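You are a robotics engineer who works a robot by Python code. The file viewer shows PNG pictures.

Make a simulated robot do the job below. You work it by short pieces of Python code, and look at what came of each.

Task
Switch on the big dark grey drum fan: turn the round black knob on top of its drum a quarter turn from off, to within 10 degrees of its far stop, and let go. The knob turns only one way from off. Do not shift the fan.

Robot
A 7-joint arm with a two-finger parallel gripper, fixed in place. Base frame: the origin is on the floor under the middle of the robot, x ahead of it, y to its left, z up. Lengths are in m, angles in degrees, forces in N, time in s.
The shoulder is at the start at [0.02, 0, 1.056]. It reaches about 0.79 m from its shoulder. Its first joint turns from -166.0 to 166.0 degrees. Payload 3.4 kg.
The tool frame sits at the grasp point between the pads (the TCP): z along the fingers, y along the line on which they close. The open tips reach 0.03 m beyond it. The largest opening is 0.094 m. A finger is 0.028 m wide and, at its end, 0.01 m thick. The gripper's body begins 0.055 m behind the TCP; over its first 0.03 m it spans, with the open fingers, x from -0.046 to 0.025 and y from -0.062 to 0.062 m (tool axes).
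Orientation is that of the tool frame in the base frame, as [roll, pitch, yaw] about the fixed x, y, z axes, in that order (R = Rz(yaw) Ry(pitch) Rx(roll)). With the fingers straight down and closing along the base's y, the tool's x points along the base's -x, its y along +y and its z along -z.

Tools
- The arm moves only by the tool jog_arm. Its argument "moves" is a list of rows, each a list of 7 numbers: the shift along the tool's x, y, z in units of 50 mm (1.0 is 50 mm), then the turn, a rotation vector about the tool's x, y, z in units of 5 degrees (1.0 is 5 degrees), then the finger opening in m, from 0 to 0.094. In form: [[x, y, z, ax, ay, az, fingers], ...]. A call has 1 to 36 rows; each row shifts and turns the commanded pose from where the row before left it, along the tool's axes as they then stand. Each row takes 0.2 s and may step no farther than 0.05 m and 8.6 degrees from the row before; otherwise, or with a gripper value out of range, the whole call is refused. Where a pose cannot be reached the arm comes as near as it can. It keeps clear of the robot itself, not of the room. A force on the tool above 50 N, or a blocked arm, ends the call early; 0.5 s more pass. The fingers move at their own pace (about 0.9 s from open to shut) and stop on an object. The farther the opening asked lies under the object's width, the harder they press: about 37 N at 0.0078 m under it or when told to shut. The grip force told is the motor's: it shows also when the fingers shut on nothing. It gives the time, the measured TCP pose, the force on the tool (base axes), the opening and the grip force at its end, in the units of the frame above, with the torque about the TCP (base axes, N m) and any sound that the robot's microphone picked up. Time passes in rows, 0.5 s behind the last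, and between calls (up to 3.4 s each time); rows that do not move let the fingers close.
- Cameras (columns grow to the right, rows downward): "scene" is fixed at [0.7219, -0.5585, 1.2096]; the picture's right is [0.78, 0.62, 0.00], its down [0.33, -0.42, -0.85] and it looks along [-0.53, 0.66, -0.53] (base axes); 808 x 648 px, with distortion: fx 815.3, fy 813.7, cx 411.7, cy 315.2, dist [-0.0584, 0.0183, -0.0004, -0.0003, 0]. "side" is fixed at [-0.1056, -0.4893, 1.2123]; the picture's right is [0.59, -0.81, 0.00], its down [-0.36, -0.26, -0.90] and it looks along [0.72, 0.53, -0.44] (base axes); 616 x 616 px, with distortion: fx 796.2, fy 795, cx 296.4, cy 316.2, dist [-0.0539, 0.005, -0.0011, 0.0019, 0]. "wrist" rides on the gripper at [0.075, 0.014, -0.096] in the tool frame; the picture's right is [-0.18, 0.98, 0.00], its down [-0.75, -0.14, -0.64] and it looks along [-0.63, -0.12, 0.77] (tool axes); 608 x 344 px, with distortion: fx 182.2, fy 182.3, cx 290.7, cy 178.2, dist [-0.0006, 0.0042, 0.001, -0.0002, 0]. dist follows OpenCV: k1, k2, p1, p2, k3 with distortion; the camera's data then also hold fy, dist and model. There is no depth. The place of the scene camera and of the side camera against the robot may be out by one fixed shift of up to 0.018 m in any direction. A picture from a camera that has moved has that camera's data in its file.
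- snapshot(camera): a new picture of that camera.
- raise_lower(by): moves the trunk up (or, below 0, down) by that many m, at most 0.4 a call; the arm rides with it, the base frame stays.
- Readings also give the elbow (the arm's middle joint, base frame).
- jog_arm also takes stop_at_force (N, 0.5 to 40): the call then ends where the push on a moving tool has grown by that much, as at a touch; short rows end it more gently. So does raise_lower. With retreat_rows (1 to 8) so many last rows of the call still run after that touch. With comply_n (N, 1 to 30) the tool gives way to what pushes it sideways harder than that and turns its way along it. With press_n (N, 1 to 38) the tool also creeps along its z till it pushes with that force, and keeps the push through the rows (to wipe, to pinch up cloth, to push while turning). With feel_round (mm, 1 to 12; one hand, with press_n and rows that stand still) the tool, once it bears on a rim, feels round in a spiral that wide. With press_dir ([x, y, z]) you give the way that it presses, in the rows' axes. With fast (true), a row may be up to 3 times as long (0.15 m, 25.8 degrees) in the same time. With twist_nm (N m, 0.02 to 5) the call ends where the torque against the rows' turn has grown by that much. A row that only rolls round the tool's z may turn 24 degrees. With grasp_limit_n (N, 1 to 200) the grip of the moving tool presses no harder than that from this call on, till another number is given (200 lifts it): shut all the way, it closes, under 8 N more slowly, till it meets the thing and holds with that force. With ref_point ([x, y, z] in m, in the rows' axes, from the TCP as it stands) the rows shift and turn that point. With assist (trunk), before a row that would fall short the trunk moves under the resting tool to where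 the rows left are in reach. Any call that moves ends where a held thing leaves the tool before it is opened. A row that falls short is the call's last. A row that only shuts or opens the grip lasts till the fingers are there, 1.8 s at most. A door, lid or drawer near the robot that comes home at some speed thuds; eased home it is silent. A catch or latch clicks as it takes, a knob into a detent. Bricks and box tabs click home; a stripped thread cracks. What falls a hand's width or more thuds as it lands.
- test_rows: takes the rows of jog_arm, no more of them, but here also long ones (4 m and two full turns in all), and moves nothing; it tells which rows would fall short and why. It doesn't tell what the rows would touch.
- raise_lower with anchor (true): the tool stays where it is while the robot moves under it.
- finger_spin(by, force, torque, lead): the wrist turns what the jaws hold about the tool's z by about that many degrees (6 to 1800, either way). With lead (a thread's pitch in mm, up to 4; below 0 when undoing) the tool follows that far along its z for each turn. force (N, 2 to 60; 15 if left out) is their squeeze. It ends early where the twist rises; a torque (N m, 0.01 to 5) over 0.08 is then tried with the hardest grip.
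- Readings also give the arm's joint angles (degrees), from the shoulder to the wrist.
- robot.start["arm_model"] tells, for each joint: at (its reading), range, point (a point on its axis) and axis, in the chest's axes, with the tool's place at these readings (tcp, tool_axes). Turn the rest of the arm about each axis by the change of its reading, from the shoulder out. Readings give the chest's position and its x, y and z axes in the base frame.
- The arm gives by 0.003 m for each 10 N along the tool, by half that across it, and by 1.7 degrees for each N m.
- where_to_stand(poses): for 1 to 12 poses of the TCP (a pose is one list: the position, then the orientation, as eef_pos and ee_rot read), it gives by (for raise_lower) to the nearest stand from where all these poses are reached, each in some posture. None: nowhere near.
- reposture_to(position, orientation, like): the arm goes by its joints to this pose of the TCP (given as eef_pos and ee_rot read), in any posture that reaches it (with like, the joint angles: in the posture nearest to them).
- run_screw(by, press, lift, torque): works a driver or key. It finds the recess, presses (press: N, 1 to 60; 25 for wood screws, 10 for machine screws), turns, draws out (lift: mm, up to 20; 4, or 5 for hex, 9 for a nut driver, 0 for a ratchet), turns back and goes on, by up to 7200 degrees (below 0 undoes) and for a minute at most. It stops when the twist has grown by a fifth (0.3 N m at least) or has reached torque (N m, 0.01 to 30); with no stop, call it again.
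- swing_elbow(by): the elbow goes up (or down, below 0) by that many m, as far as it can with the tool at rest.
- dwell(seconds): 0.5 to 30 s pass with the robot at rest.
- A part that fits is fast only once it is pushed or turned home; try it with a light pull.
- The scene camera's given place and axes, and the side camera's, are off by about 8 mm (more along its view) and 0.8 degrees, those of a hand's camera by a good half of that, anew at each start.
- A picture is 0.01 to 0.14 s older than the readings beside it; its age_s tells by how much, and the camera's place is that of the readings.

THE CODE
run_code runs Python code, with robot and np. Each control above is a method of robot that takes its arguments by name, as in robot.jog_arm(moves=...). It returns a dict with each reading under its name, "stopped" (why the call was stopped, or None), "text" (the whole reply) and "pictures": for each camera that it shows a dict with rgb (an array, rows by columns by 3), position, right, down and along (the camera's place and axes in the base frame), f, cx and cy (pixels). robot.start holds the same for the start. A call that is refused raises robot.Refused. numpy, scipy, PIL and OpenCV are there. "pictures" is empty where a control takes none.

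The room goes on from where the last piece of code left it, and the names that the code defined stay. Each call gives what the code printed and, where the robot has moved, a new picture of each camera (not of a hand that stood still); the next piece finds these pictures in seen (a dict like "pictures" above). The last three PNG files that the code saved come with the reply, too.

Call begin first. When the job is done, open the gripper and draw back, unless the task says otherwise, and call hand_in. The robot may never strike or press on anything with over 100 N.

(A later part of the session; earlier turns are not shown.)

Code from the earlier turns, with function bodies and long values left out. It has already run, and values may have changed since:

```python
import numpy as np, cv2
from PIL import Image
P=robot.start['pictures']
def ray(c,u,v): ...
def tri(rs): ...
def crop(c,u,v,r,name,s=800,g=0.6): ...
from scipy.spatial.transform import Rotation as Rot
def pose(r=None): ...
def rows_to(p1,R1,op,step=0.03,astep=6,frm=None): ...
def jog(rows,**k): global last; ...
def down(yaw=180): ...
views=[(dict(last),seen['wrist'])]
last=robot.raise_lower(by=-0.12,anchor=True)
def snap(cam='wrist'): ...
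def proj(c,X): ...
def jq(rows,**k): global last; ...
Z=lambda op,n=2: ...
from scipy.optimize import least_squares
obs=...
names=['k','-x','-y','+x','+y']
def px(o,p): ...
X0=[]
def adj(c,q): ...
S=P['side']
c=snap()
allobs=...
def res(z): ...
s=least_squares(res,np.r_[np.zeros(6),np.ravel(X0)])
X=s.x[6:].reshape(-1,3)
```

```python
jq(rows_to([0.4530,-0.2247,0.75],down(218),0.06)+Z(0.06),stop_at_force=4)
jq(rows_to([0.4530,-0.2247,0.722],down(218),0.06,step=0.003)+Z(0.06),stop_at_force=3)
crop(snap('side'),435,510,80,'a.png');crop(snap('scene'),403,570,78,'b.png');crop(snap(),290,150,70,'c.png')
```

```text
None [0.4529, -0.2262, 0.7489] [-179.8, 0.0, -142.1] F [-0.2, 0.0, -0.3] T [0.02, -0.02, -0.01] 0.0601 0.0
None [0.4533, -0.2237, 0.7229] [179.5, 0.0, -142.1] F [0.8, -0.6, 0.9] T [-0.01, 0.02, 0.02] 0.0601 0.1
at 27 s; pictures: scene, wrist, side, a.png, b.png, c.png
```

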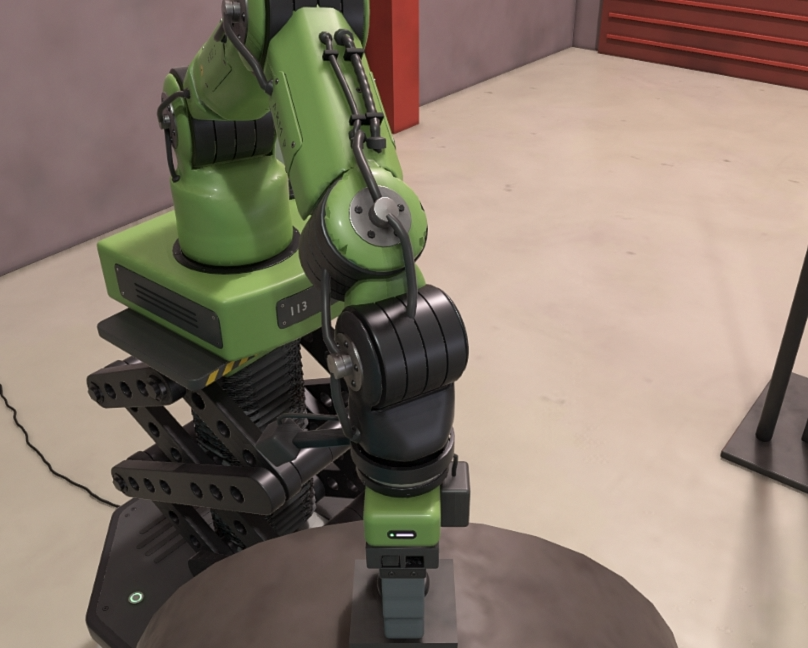

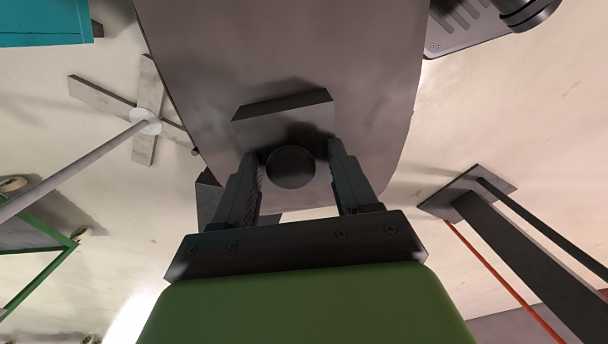

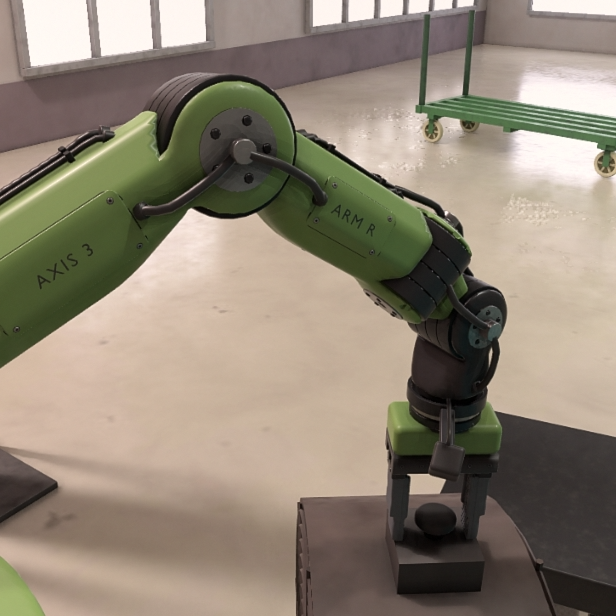

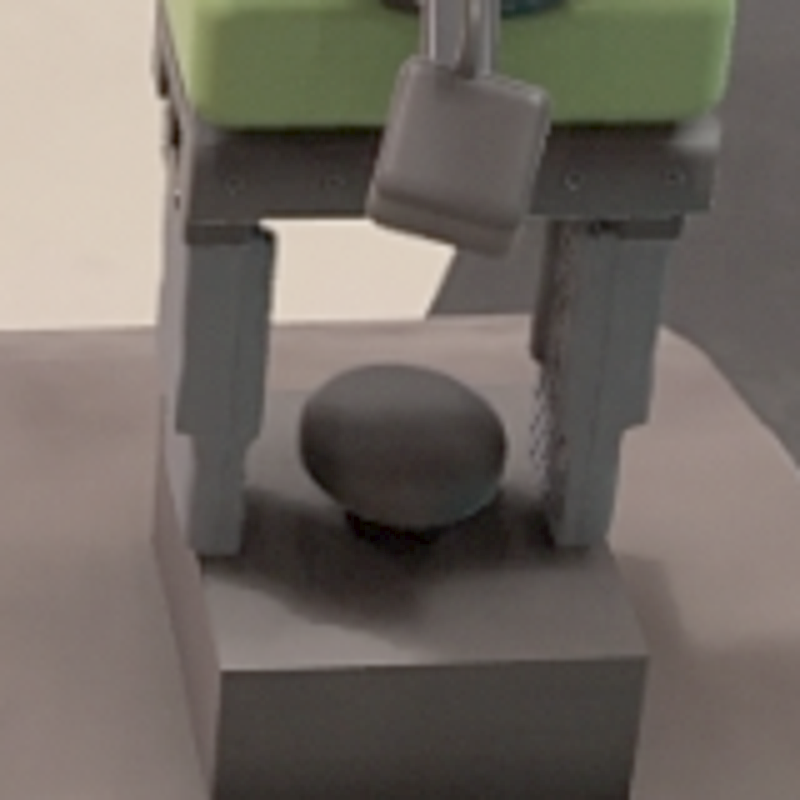

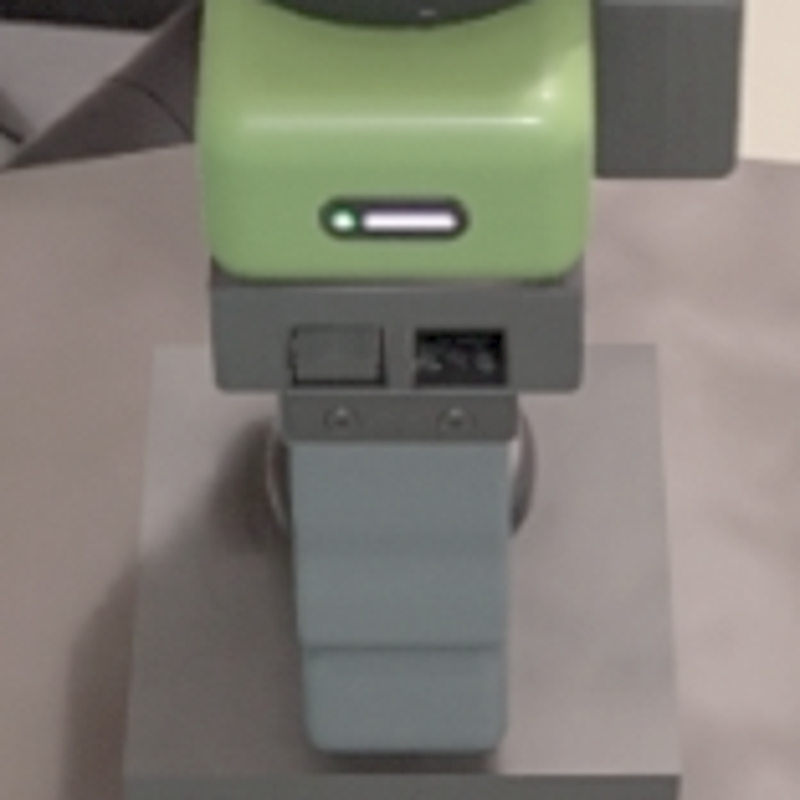

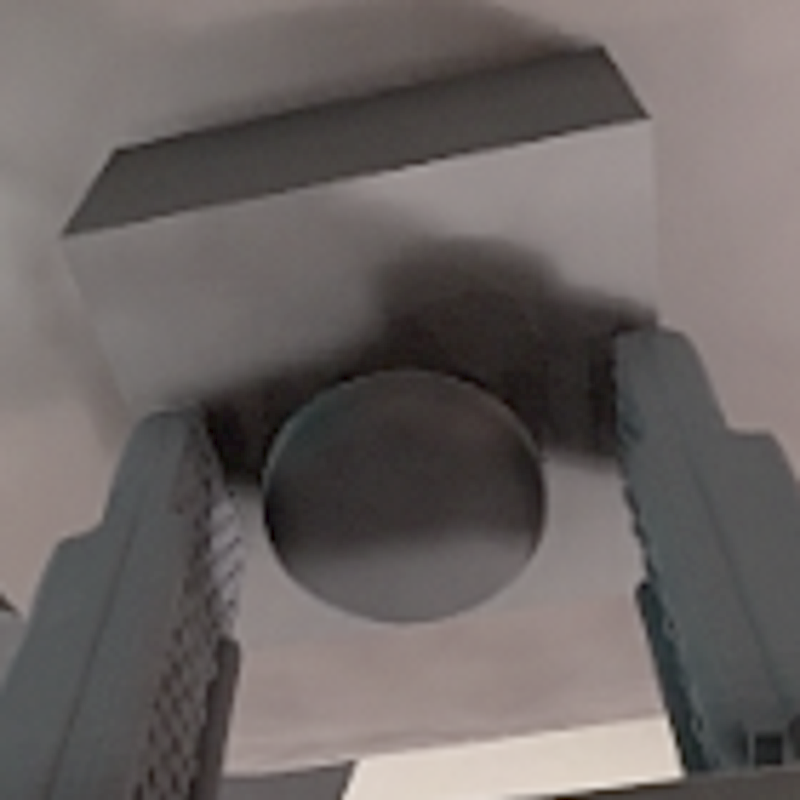

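```python
jq(rows_to([0.4537,-0.2247,0.7245],down(218),0.05)+Z(0.05))
jog(Z(0.0,1)+Z(0.0,5),grasp_limit_n=25)
crop(snap('side'),435,510,80,'a.png')
```

```text
None [0.4549, -0.2236, 0.724] [-180.0, -0.1, -141.6] F [-0.1, 0.0, -0.7] T [0.02, -0.05, -0.04] 0.05 0.1
clock: 29.3
eef_pos: [0.4545, -0.2237, 0.7237]
ee_rot: [-180.0, -0.2, -141.6]
contact_force: [0.1, -2.3, 0.0]
mean force: [-0.26, -1.15, -0.09]
ft_torque: [0.01, -0.02, -0.01]
opening: 0.0397
grasp_force: 21.9
joint angles: [23.8, 55.3, -8.4, 80.5, -9.5, 44.0, -60.5]
elbow: [0.2784, -0.1197, 1.089]
joints allow a turn about the tool's z of: [280.0, -150.0]
trunk travel left (down, up): [-0.055, 0.331]
chest position: [0.0011, -0.0005, 0.9344]
chest axes: [[1.0, 0.0, -0.0019], [0.0, 1.0, 0.0004], [0.0019, -0.0004, 1.0]]
at 29 s; pictures: scene, wrist, side, a.png
```

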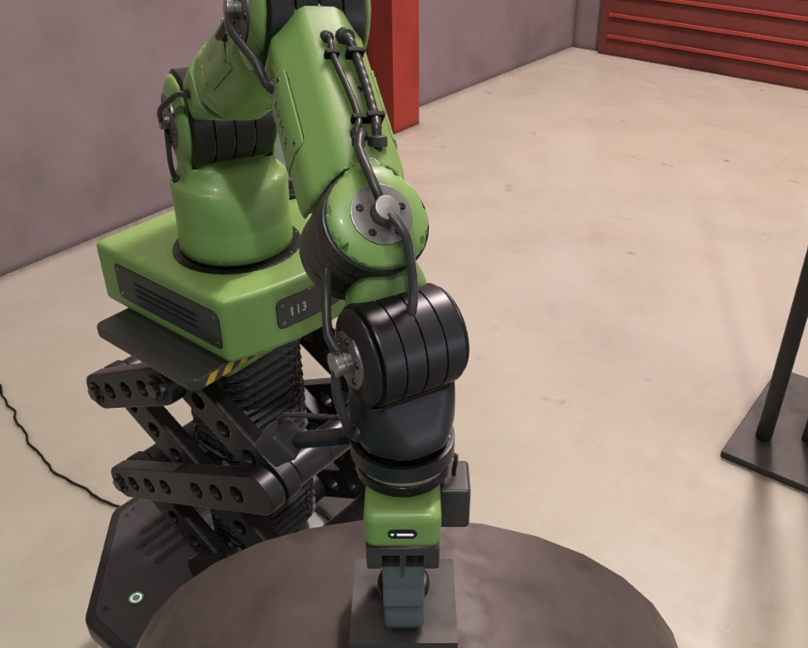

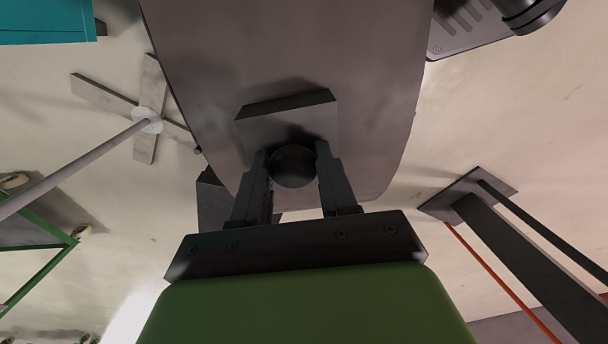

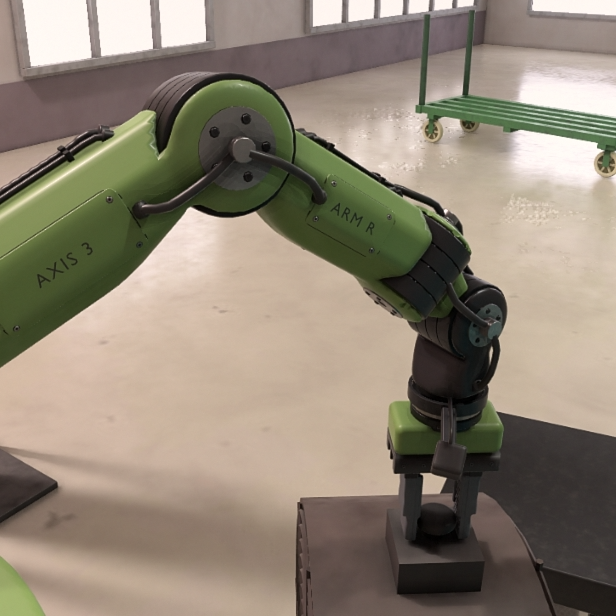

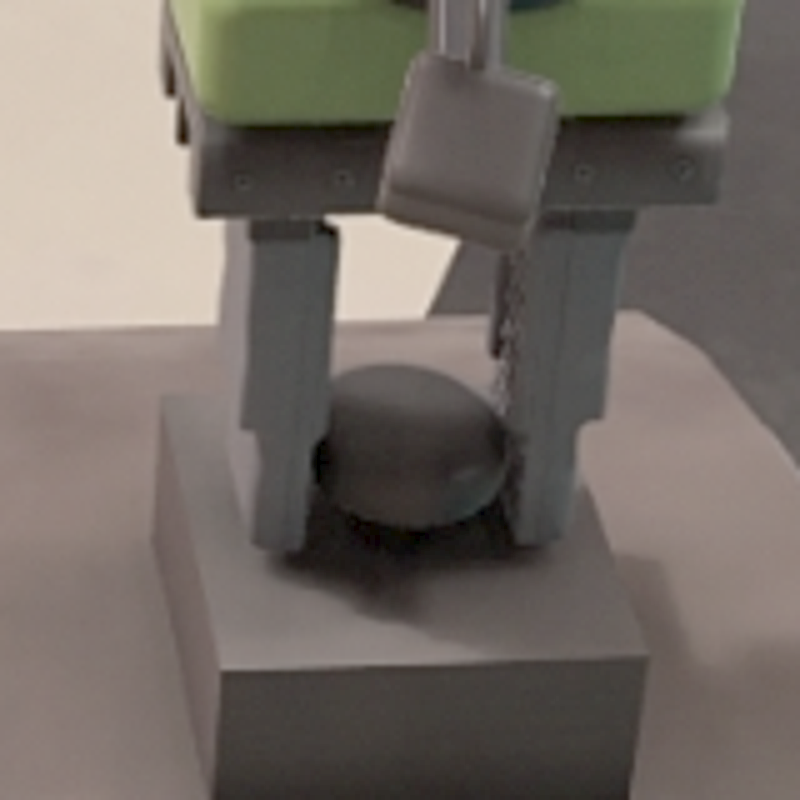

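```python
def turn(deg,step=1.5,tw=0.3,**k):
    global last
    n=int(np.ceil(abs(deg)/step))
    last=robot.jog_arm(moves=[[0,0,0,0,0,deg/n/5,0.0]]*n,twist_nm=tw,**k)
    print(last['stopped'],last['eef_pos'],last['ee_rot'],'F',last['contact_force'],'T',last['ft_torque'],last['opening'],last['grasp_force'],[l for l in last['text'].split('\n') if 'sound' in l.lower() or 'hear' in l.lower() or 'click' in l.lower()])
    return last
for i in range(3):
    r=turn(3,1.0,0.25)
    if r['stopped'] or abs(r['ft_torque'][2])>0.3: break
print(r['text'])
```

```text
None [0.4545, -0.2238, 0.7238] [-179.9, 0.0, -144.5] F [0.8, -2.8, 0.2] T [0.08, 0.07, 0.03] 0.0397 22.0 []
None [0.4545, -0.2238, 0.7238] [-180.0, 0.1, -147.7] F [1.1, -1.2, 0.4] T [-0.16, -0.05, 0.03] 0.0397 22.1 []
None [0.4545, -0.2239, 0.7238] [-179.9, 0.0, -150.5] F [2.6, -1.3, 0.0] T [-0.01, 0.06, 0.03] 0.0397 22.5 []
clock: 32.0
eef_pos: [0.4545, -0.2239, 0.7238]
ee_rot: [-179.9, 0.0, -150.5]
contact_force: [2.6, -1.3, 0.0]
ft_torque: [-0.01, 0.06, 0.03]
opening: 0.0397
grasp_force: 22.5
joint angles: [24.8, 55.1, -6.5, 80.8, -7.5, 43.9, -52.8]
elbow: [0.2784, -0.1223, 1.0911]
joints allow a turn about the tool's z of: [270.0, -160.0]
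trunk travel left (down, up): [-0.055, 0.331]
chest position: [0.0013, -0.0005, 0.9344]
chest axes: [[1.0, 0.0, -0.0021], [0.0, 1.0, 0.0004], [0.0021, -0.0004, 1.0]]
at 32 s; pictures: scene, wrist, side
```

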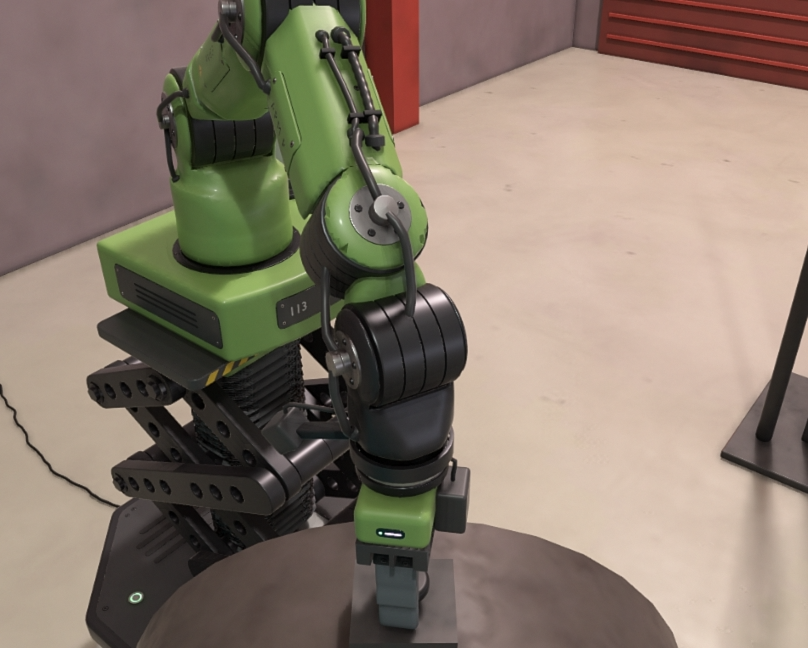

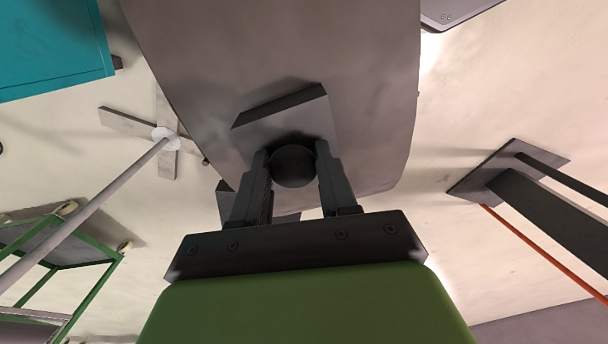

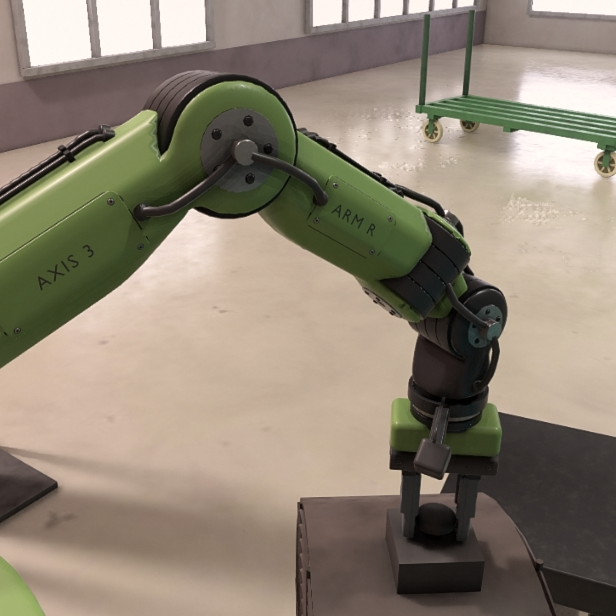

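```python
def turned(): return (-141.6-last['ee_rot'][2])%360
while turned()<76:
    r=turn(9,1.5,0.25);print('  ->',round(turned(),1))
    if r['stopped'] or abs(r['ft_torque'][2])>0.3 or np.linalg.norm(r['contact_force'])>9: break
print(r['text'])
```

```text
None [0.4546, -0.2239, 0.7238] [180.0, 0.1, -159.6] F [1.6, -2.3, 0.4] T [0.03, 0.0, 0.04] 0.0397 21.5 []
  -> 18.0
None [0.4546, -0.224, 0.7238] [-180.0, -0.1, -168.6] F [-0.5, -3.1, 0.3] T [0.22, 0.11, 0.02] 0.0397 21.6 []
  -> 27.0
None [0.4546, -0.2241, 0.7238] [-180.0, -0.3, -177.7] F [-1.7, -1.6, -0.4] T [-0.04, -0.04, 0.03] 0.0397 21.6 []
  -> 36.1
None [0.4547, -0.225, 0.724] [180.0, 0.1, 173.4] F [2.1, -4.0, 0.3] T [0.03, 0.01, 0.02] 0.0397 21.7 []
  -> 45.0
None [0.4547, -0.225, 0.724] [-180.0, 0.0, 164.3] F [-0.6, -1.6, -0.5] T [0.02, -0.04, 0.03] 0.0397 21.3 []
  -> 54.1
None [0.4547, -0.2251, 0.724] [-179.9, 0.0, 155.7] F [-0.8, -2.6, -0.5] T [-0.01, -0.06, 0.03] 0.0397 22.0 []
  -> 62.7
None [0.4546, -0.2252, 0.724] [-180.0, 0.1, 146.6] F [-1.7, -3.3, -0.2] T [-0.06, -0.1, 0.07] 0.0397 21.8 []
  -> 71.8
None [0.4545, -0.2252, 0.724] [-180.0, 0.1, 137.2] F [-2.5, -3.0, -0.2] T [0.02, -0.05, 0.04] 0.0397 21.5 []
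  -> 81.2
clock: 44.0
eef_pos: [0.4545, -0.2252, 0.724]
ee_rot: [-180.0, 0.1, 137.2]
contact_force: [-2.5, -3.0, -0.2]
ft_torque: [0.02, -0.05, 0.04]
opening: 0.0397
grasp_force: 21.5
joint angles: [31.0, 55.4, 8.9, 80.6, 10.3, 43.7, 9.7]
elbow: [0.2659, -0.1421, 1.0898]
joints allow a turn about the tool's z of: [200.0, -230.0]
trunk travel left (down, up): [-0.055, 0.331]
chest position: [0.0008, 0.0002, 0.9353]
chest axes: [[1.0, -0.0001, -0.0013], [0.0001, 1.0, 0.0006], [0.0013, -0.0006, 1.0]]
at 44 s; pictures: scene, wrist, side
```

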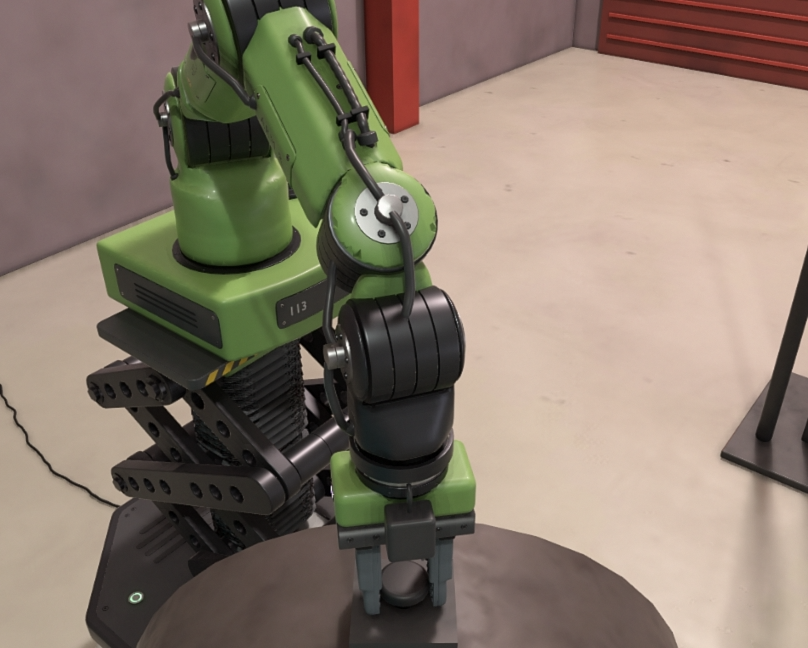

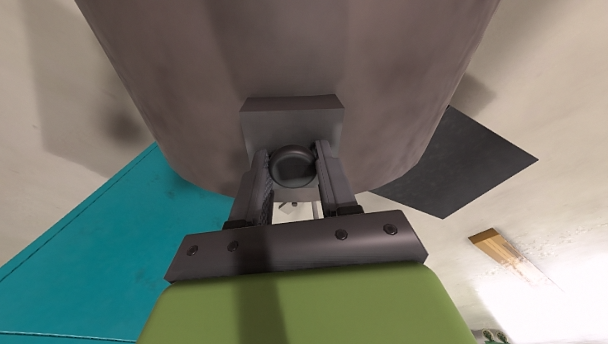

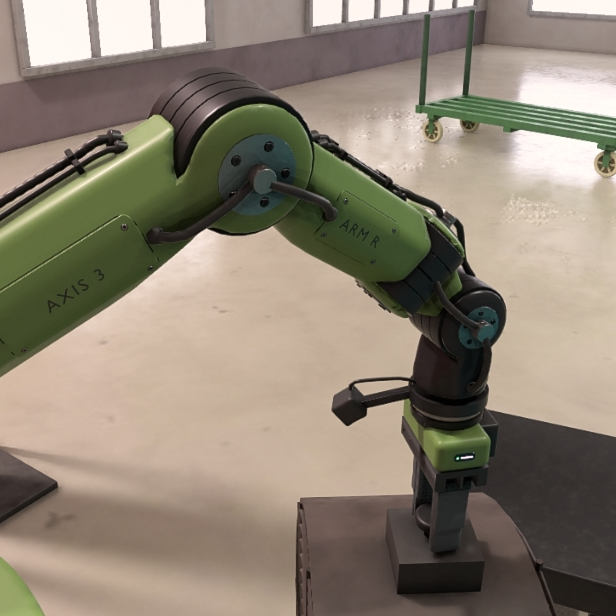

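```python
while turned()<102:
    r=turn(2,0.7,0.2);print('  ->',round(turned(),1))
    if r['stopped'] or abs(r['ft_torque'][2])>0.2 or np.linalg.norm(r['contact_force'])>9: break
print(r['text'])
```

```text
None [0.4545, -0.2252, 0.724] [-179.9, 0.1, 135.6] F [-3.2, -3.1, 0.4] T [0.02, -0.09, 0.05] 0.0397 21.6 []
  -> 82.8
None [0.4545, -0.2253, 0.724] [-179.9, 0.0, 133.5] F [-1.9, -3.2, -0.5] T [0.03, -0.1, 0.03] 0.0397 21.8 []
  -> 84.9
None [0.4545, -0.2253, 0.724] [-179.9, 0.1, 131.4] F [-1.7, -1.8, 1.3] T [-0.01, 0.0, 0.04] 0.0397 21.0 []
  -> 87.0
None [0.4545, -0.2253, 0.724] [-179.8, 0.0, 129.1] F [-0.9, -3.0, -0.1] T [-0.02, -0.08, 0.04] 0.0397 22.3 []
  -> 89.3
stopped in row 3: the torque grew by the amount asked; the commanded pose is now the measured one [0.4545, -0.2253, 0.724] [-179.9, 0.2, 128.5] F [-0.4, -3.2, 0.9] T [-0.02, 0.02, 0.04] 0.0397 22.1 []
  -> 89.9
clock: 51.6
eef_pos: [0.4545, -0.2253, 0.724]
ee_rot: [-179.9, 0.2, 128.5]
contact_force: [-0.4, -3.2, 0.9]
ft_torque: [-0.02, 0.02, 0.04]
opening: 0.0397
grasp_force: 22.1
joint angles: [31.8, 55.5, 10.7, 80.5, 12.4, 43.7, 17.2]
elbow: [0.267, -0.1432, 1.0886]
joints allow a turn about the tool's z of: [190.0, -240.0]
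trunk travel left (down, up): [-0.055, 0.331]
chest position: [0.001, 0.0002, 0.9353]
chest axes: [[1.0, 0.0, -0.0015], [0.0, 1.0, 0.0005], [0.0015, -0.0005, 1.0]]
stopped in row 3: the torque grew by the amount asked; the commanded pose is now the measured one
at 52 s; pictures: scene, wrist, side
```

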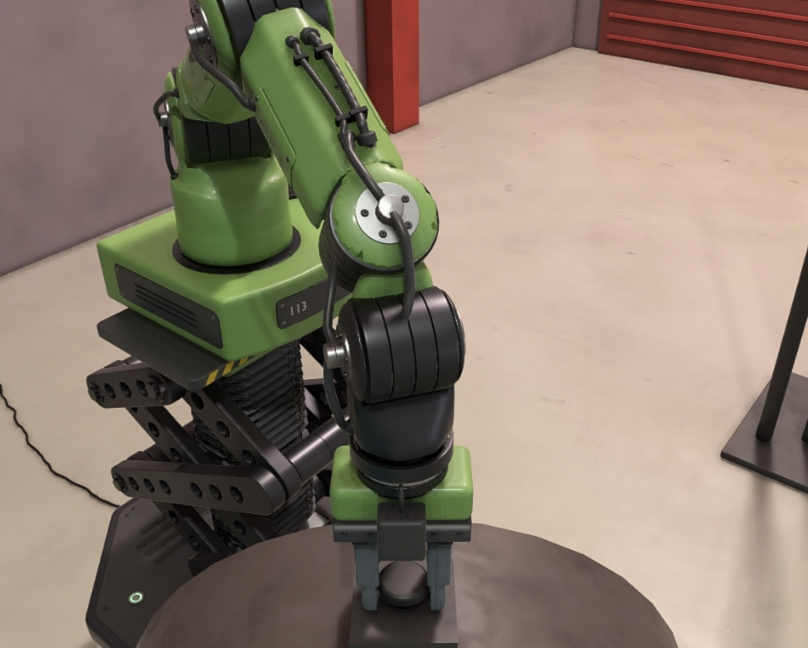

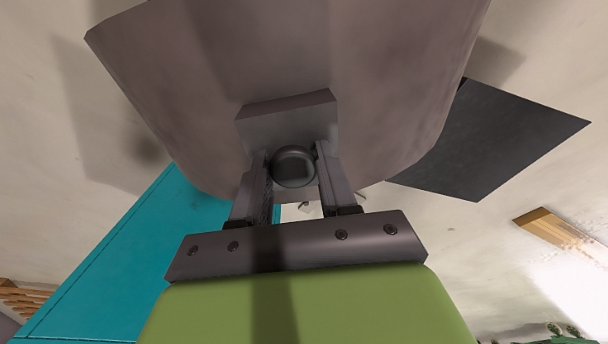

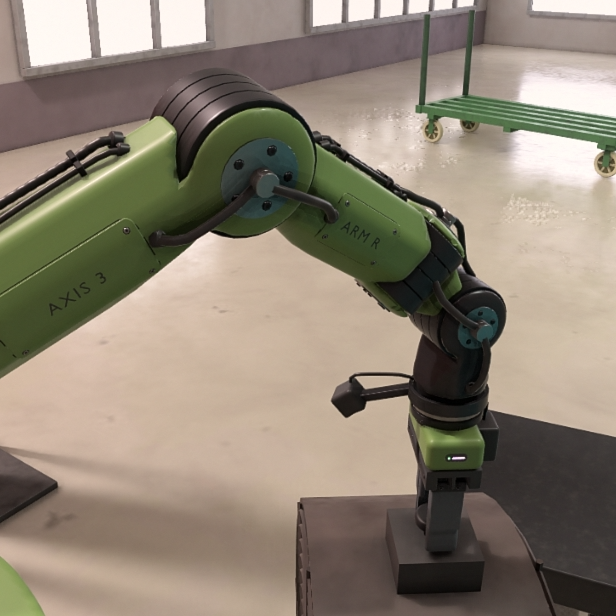

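```python
r=turn(3,0.5,0.2);print('  ->',round(turned(),1))
```

```text
stopped in row 3: the torque grew by the amount asked; the commanded pose is now the measured one [0.4545, -0.2253, 0.724] [-179.9, 0.2, 128.5] F [-0.9, -3.7, 0.9] T [-0.05, 0.0, 0.03] 0.0397 21.7 []
  -> 89.9
at 55 s; pictures: scene, wrist, side
```

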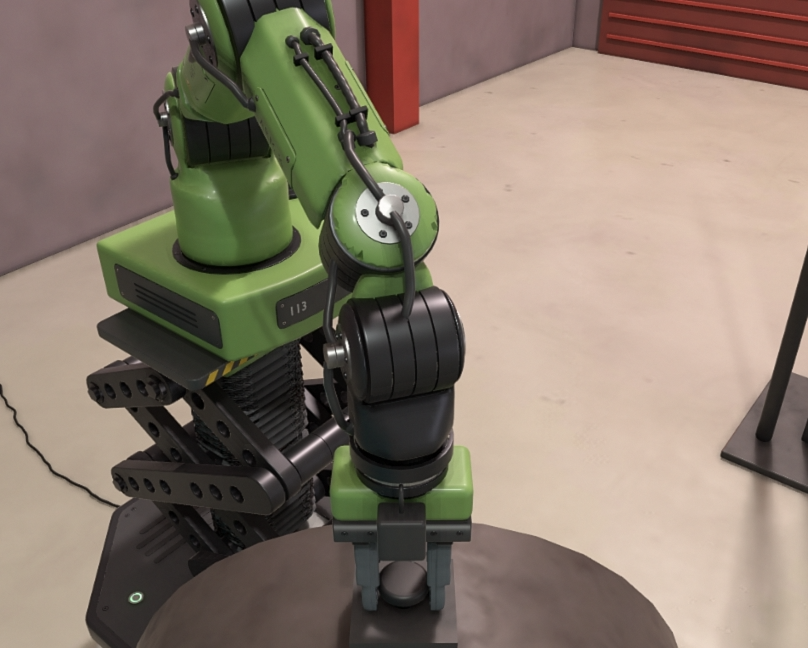

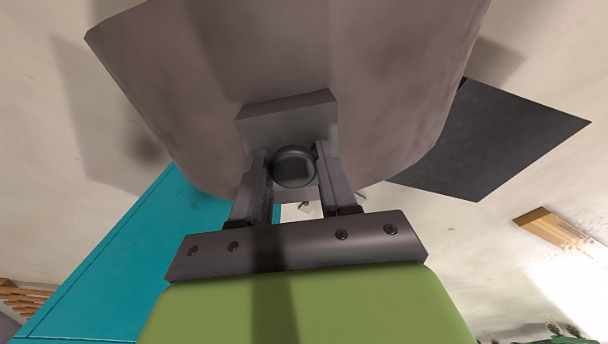

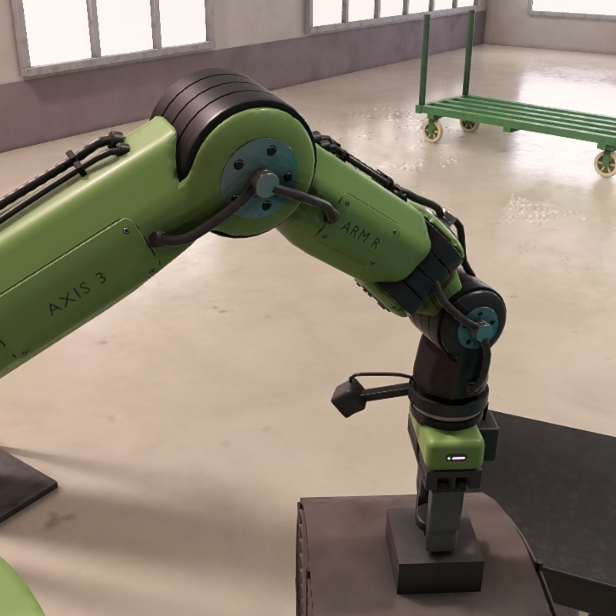

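```python
jq(Z(0.05,4))
last=robot.dwell(seconds=3);print(last['text'])
jq(Z(0.0,6),grasp_limit_n=22)
a=turned()
r=turn(6,0.5,0.2);print('  before',round(a,1),'after',round(turned(),1))
```

```text
None [0.4547, -0.2246, 0.7237] [-179.9, 0.2, 128.5] F [0.1, -0.2, 0.4] T [-0.03, -0.01, -0.01] 0.0498 0.0
clock: 61.8
eef_pos: [0.4547, -0.2246, 0.7237]
ee_rot: [-179.9, 0.2, 128.5]
contact_force: [0.7, -0.2, -0.1]
mean force: [0.06, 0.09, 0.04]
ft_torque: [-0.01, 0.01, 0.0]
opening: 0.0498
grasp_force: 0.1
joint angles: [31.7, 55.6, 10.8, 80.4, 12.5, 43.7, 17.3]
elbow: [0.267, -0.1432, 1.0886]
trunk travel left (down, up): [-0.055, 0.331]
chest position: [0.0012, 0.0005, 0.9353]
chest axes: [[1.0, 0.0, -0.0017], [0.0, 1.0, 0.0002], [0.0017, -0.0002, 1.0]]
None [0.4547, -0.2254, 0.7245] [-179.8, 0.1, 128.5] F [0.0, -2.0, 0.7] T [0.03, 0.0, 0.0] 0.0398 21.5
stopped in row 3: the torque grew by the amount asked; the commanded pose is now the measured one [0.4547, -0.2254, 0.7245] [-179.8, 0.1, 128.5] F [0.0, -2.1, 1.2] T [-0.01, -0.01, 0.04] 0.0398 21.7 []
  before 89.9 after 89.9
at 66 s; pictures: scene, wrist, side
```

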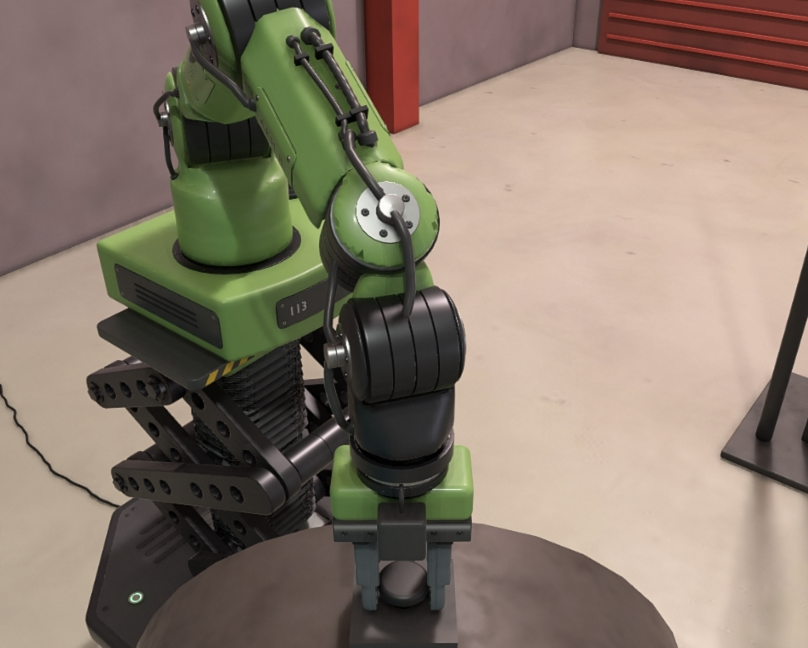

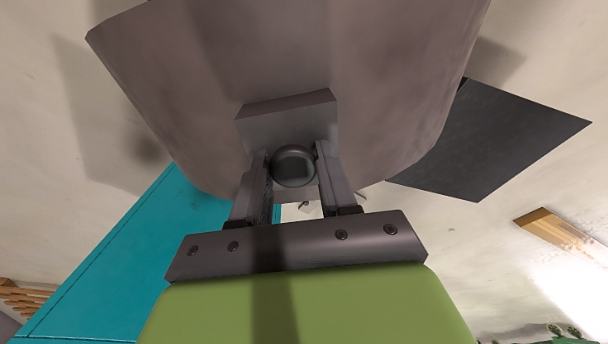

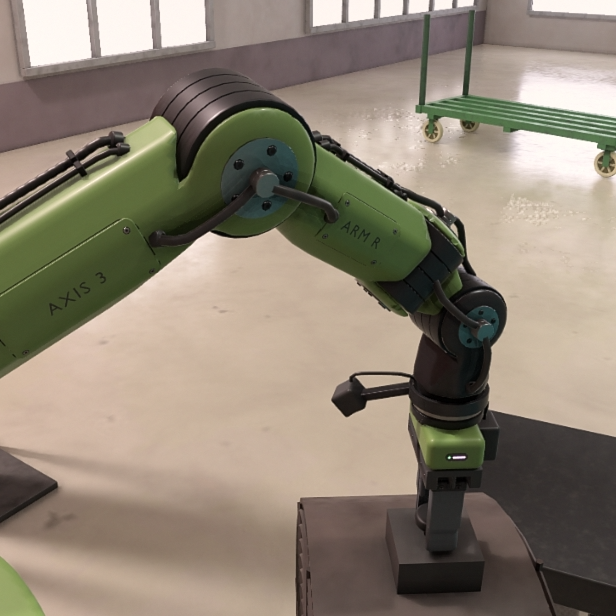

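```python
jq(Z(0.05,3)+Z(0.094,4))
p,R=pose()
jq(rows_to(p+[0,0,0.06],R,0.094,step=0.015))
jog(rows_to(p+[0,0,0.2],R,0.094))
a=P['side']['rgb'][470:616,280:580];b=snap('side')['rgb'][470:616,280:580]
a2=P['scene']['rgb'][502:648,250:550];b2=snap('scene')['rgb'][502:648,250:550]
Image.fromarray(np.vstack([np.hstack([a,a2]),np.hstack([b,b2])])).resize((1200,584),Image.BICUBIC).save('cmp.png')
```

```text
None [0.4547, -0.2248, 0.7247] [-179.7, -0.2, 128.4] F [-0.2, -0.2, -0.4] T [-0.01, 0.0, 0.01] 0.0938 0.1
None [0.4541, -0.2243, 0.7844] [-179.7, -0.1, 128.4] F [0.6, -0.5, 0.0] T [-0.02, 0.0, -0.02] 0.0938 0.0
clock: 73.9
eef_pos: [0.4517, -0.2272, 0.925]
ee_rot: [-179.7, -0.2, 128.4]
contact_force: [-0.1, 0.7, 0.7]
ft_torque: [0.02, -0.01, 0.0]
opening: 0.0938
grasp_force: 0.0
joint angles: [28.5, 39.2, 5.4, 65.4, 14.1, 75.3, 13.7]
elbow: [0.2255, -0.1057, 1.1621]
joints allow a turn about the tool's z of: [230.0, -280.0]
trunk travel left (down, up): [-0.055, 0.331]
chest position: [0.0011, 0.0006, 0.9353]
chest axes: [[1.0, 0.0, -0.0016], [0.0, 1.0, 0.0001], [0.0016, -0.0001, 1.0]]
at 75 s; pictures: scene, wrist, side, cmp.png
```

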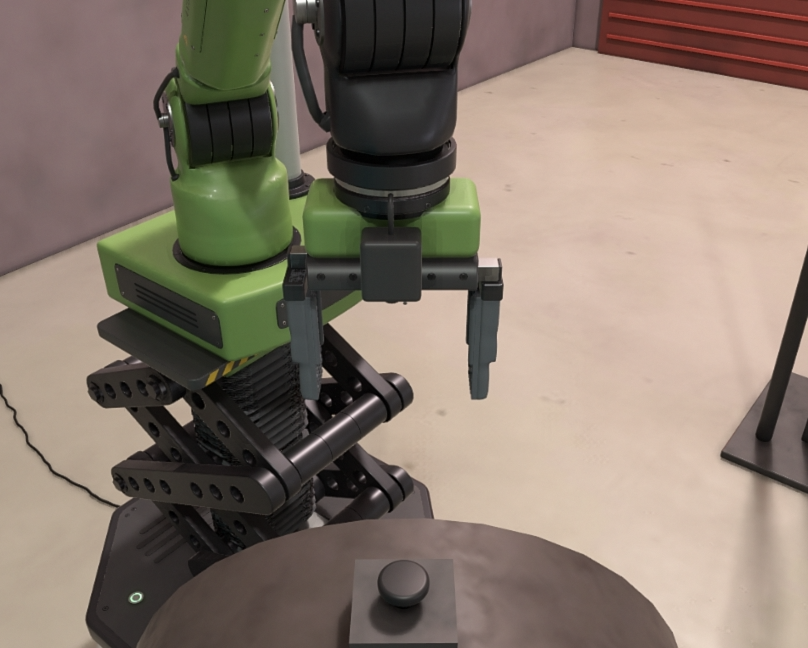

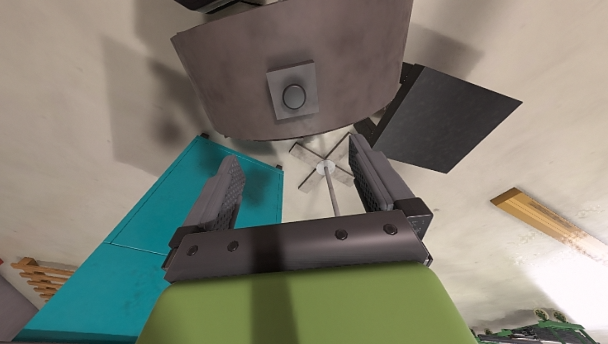

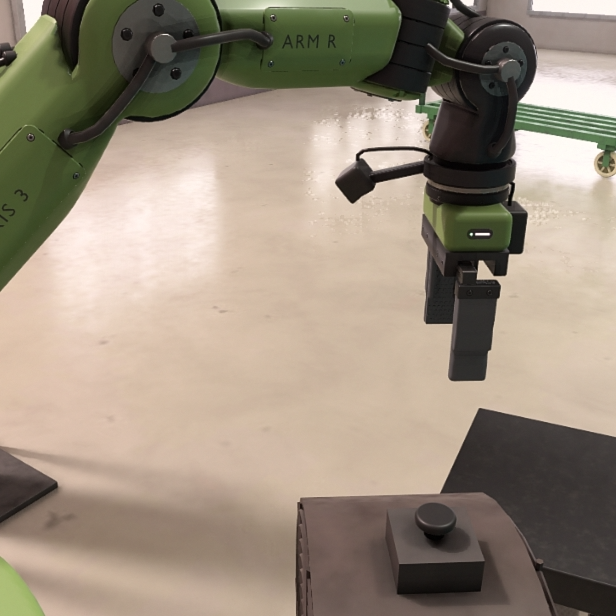

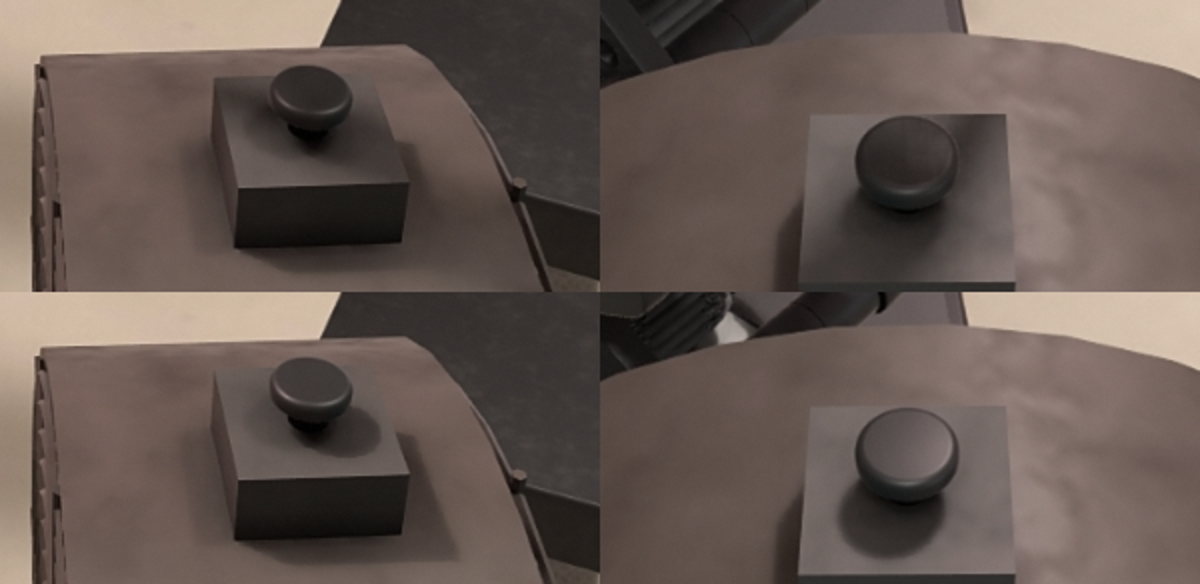

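Request:
hand_in()

```text
Handed in.
```

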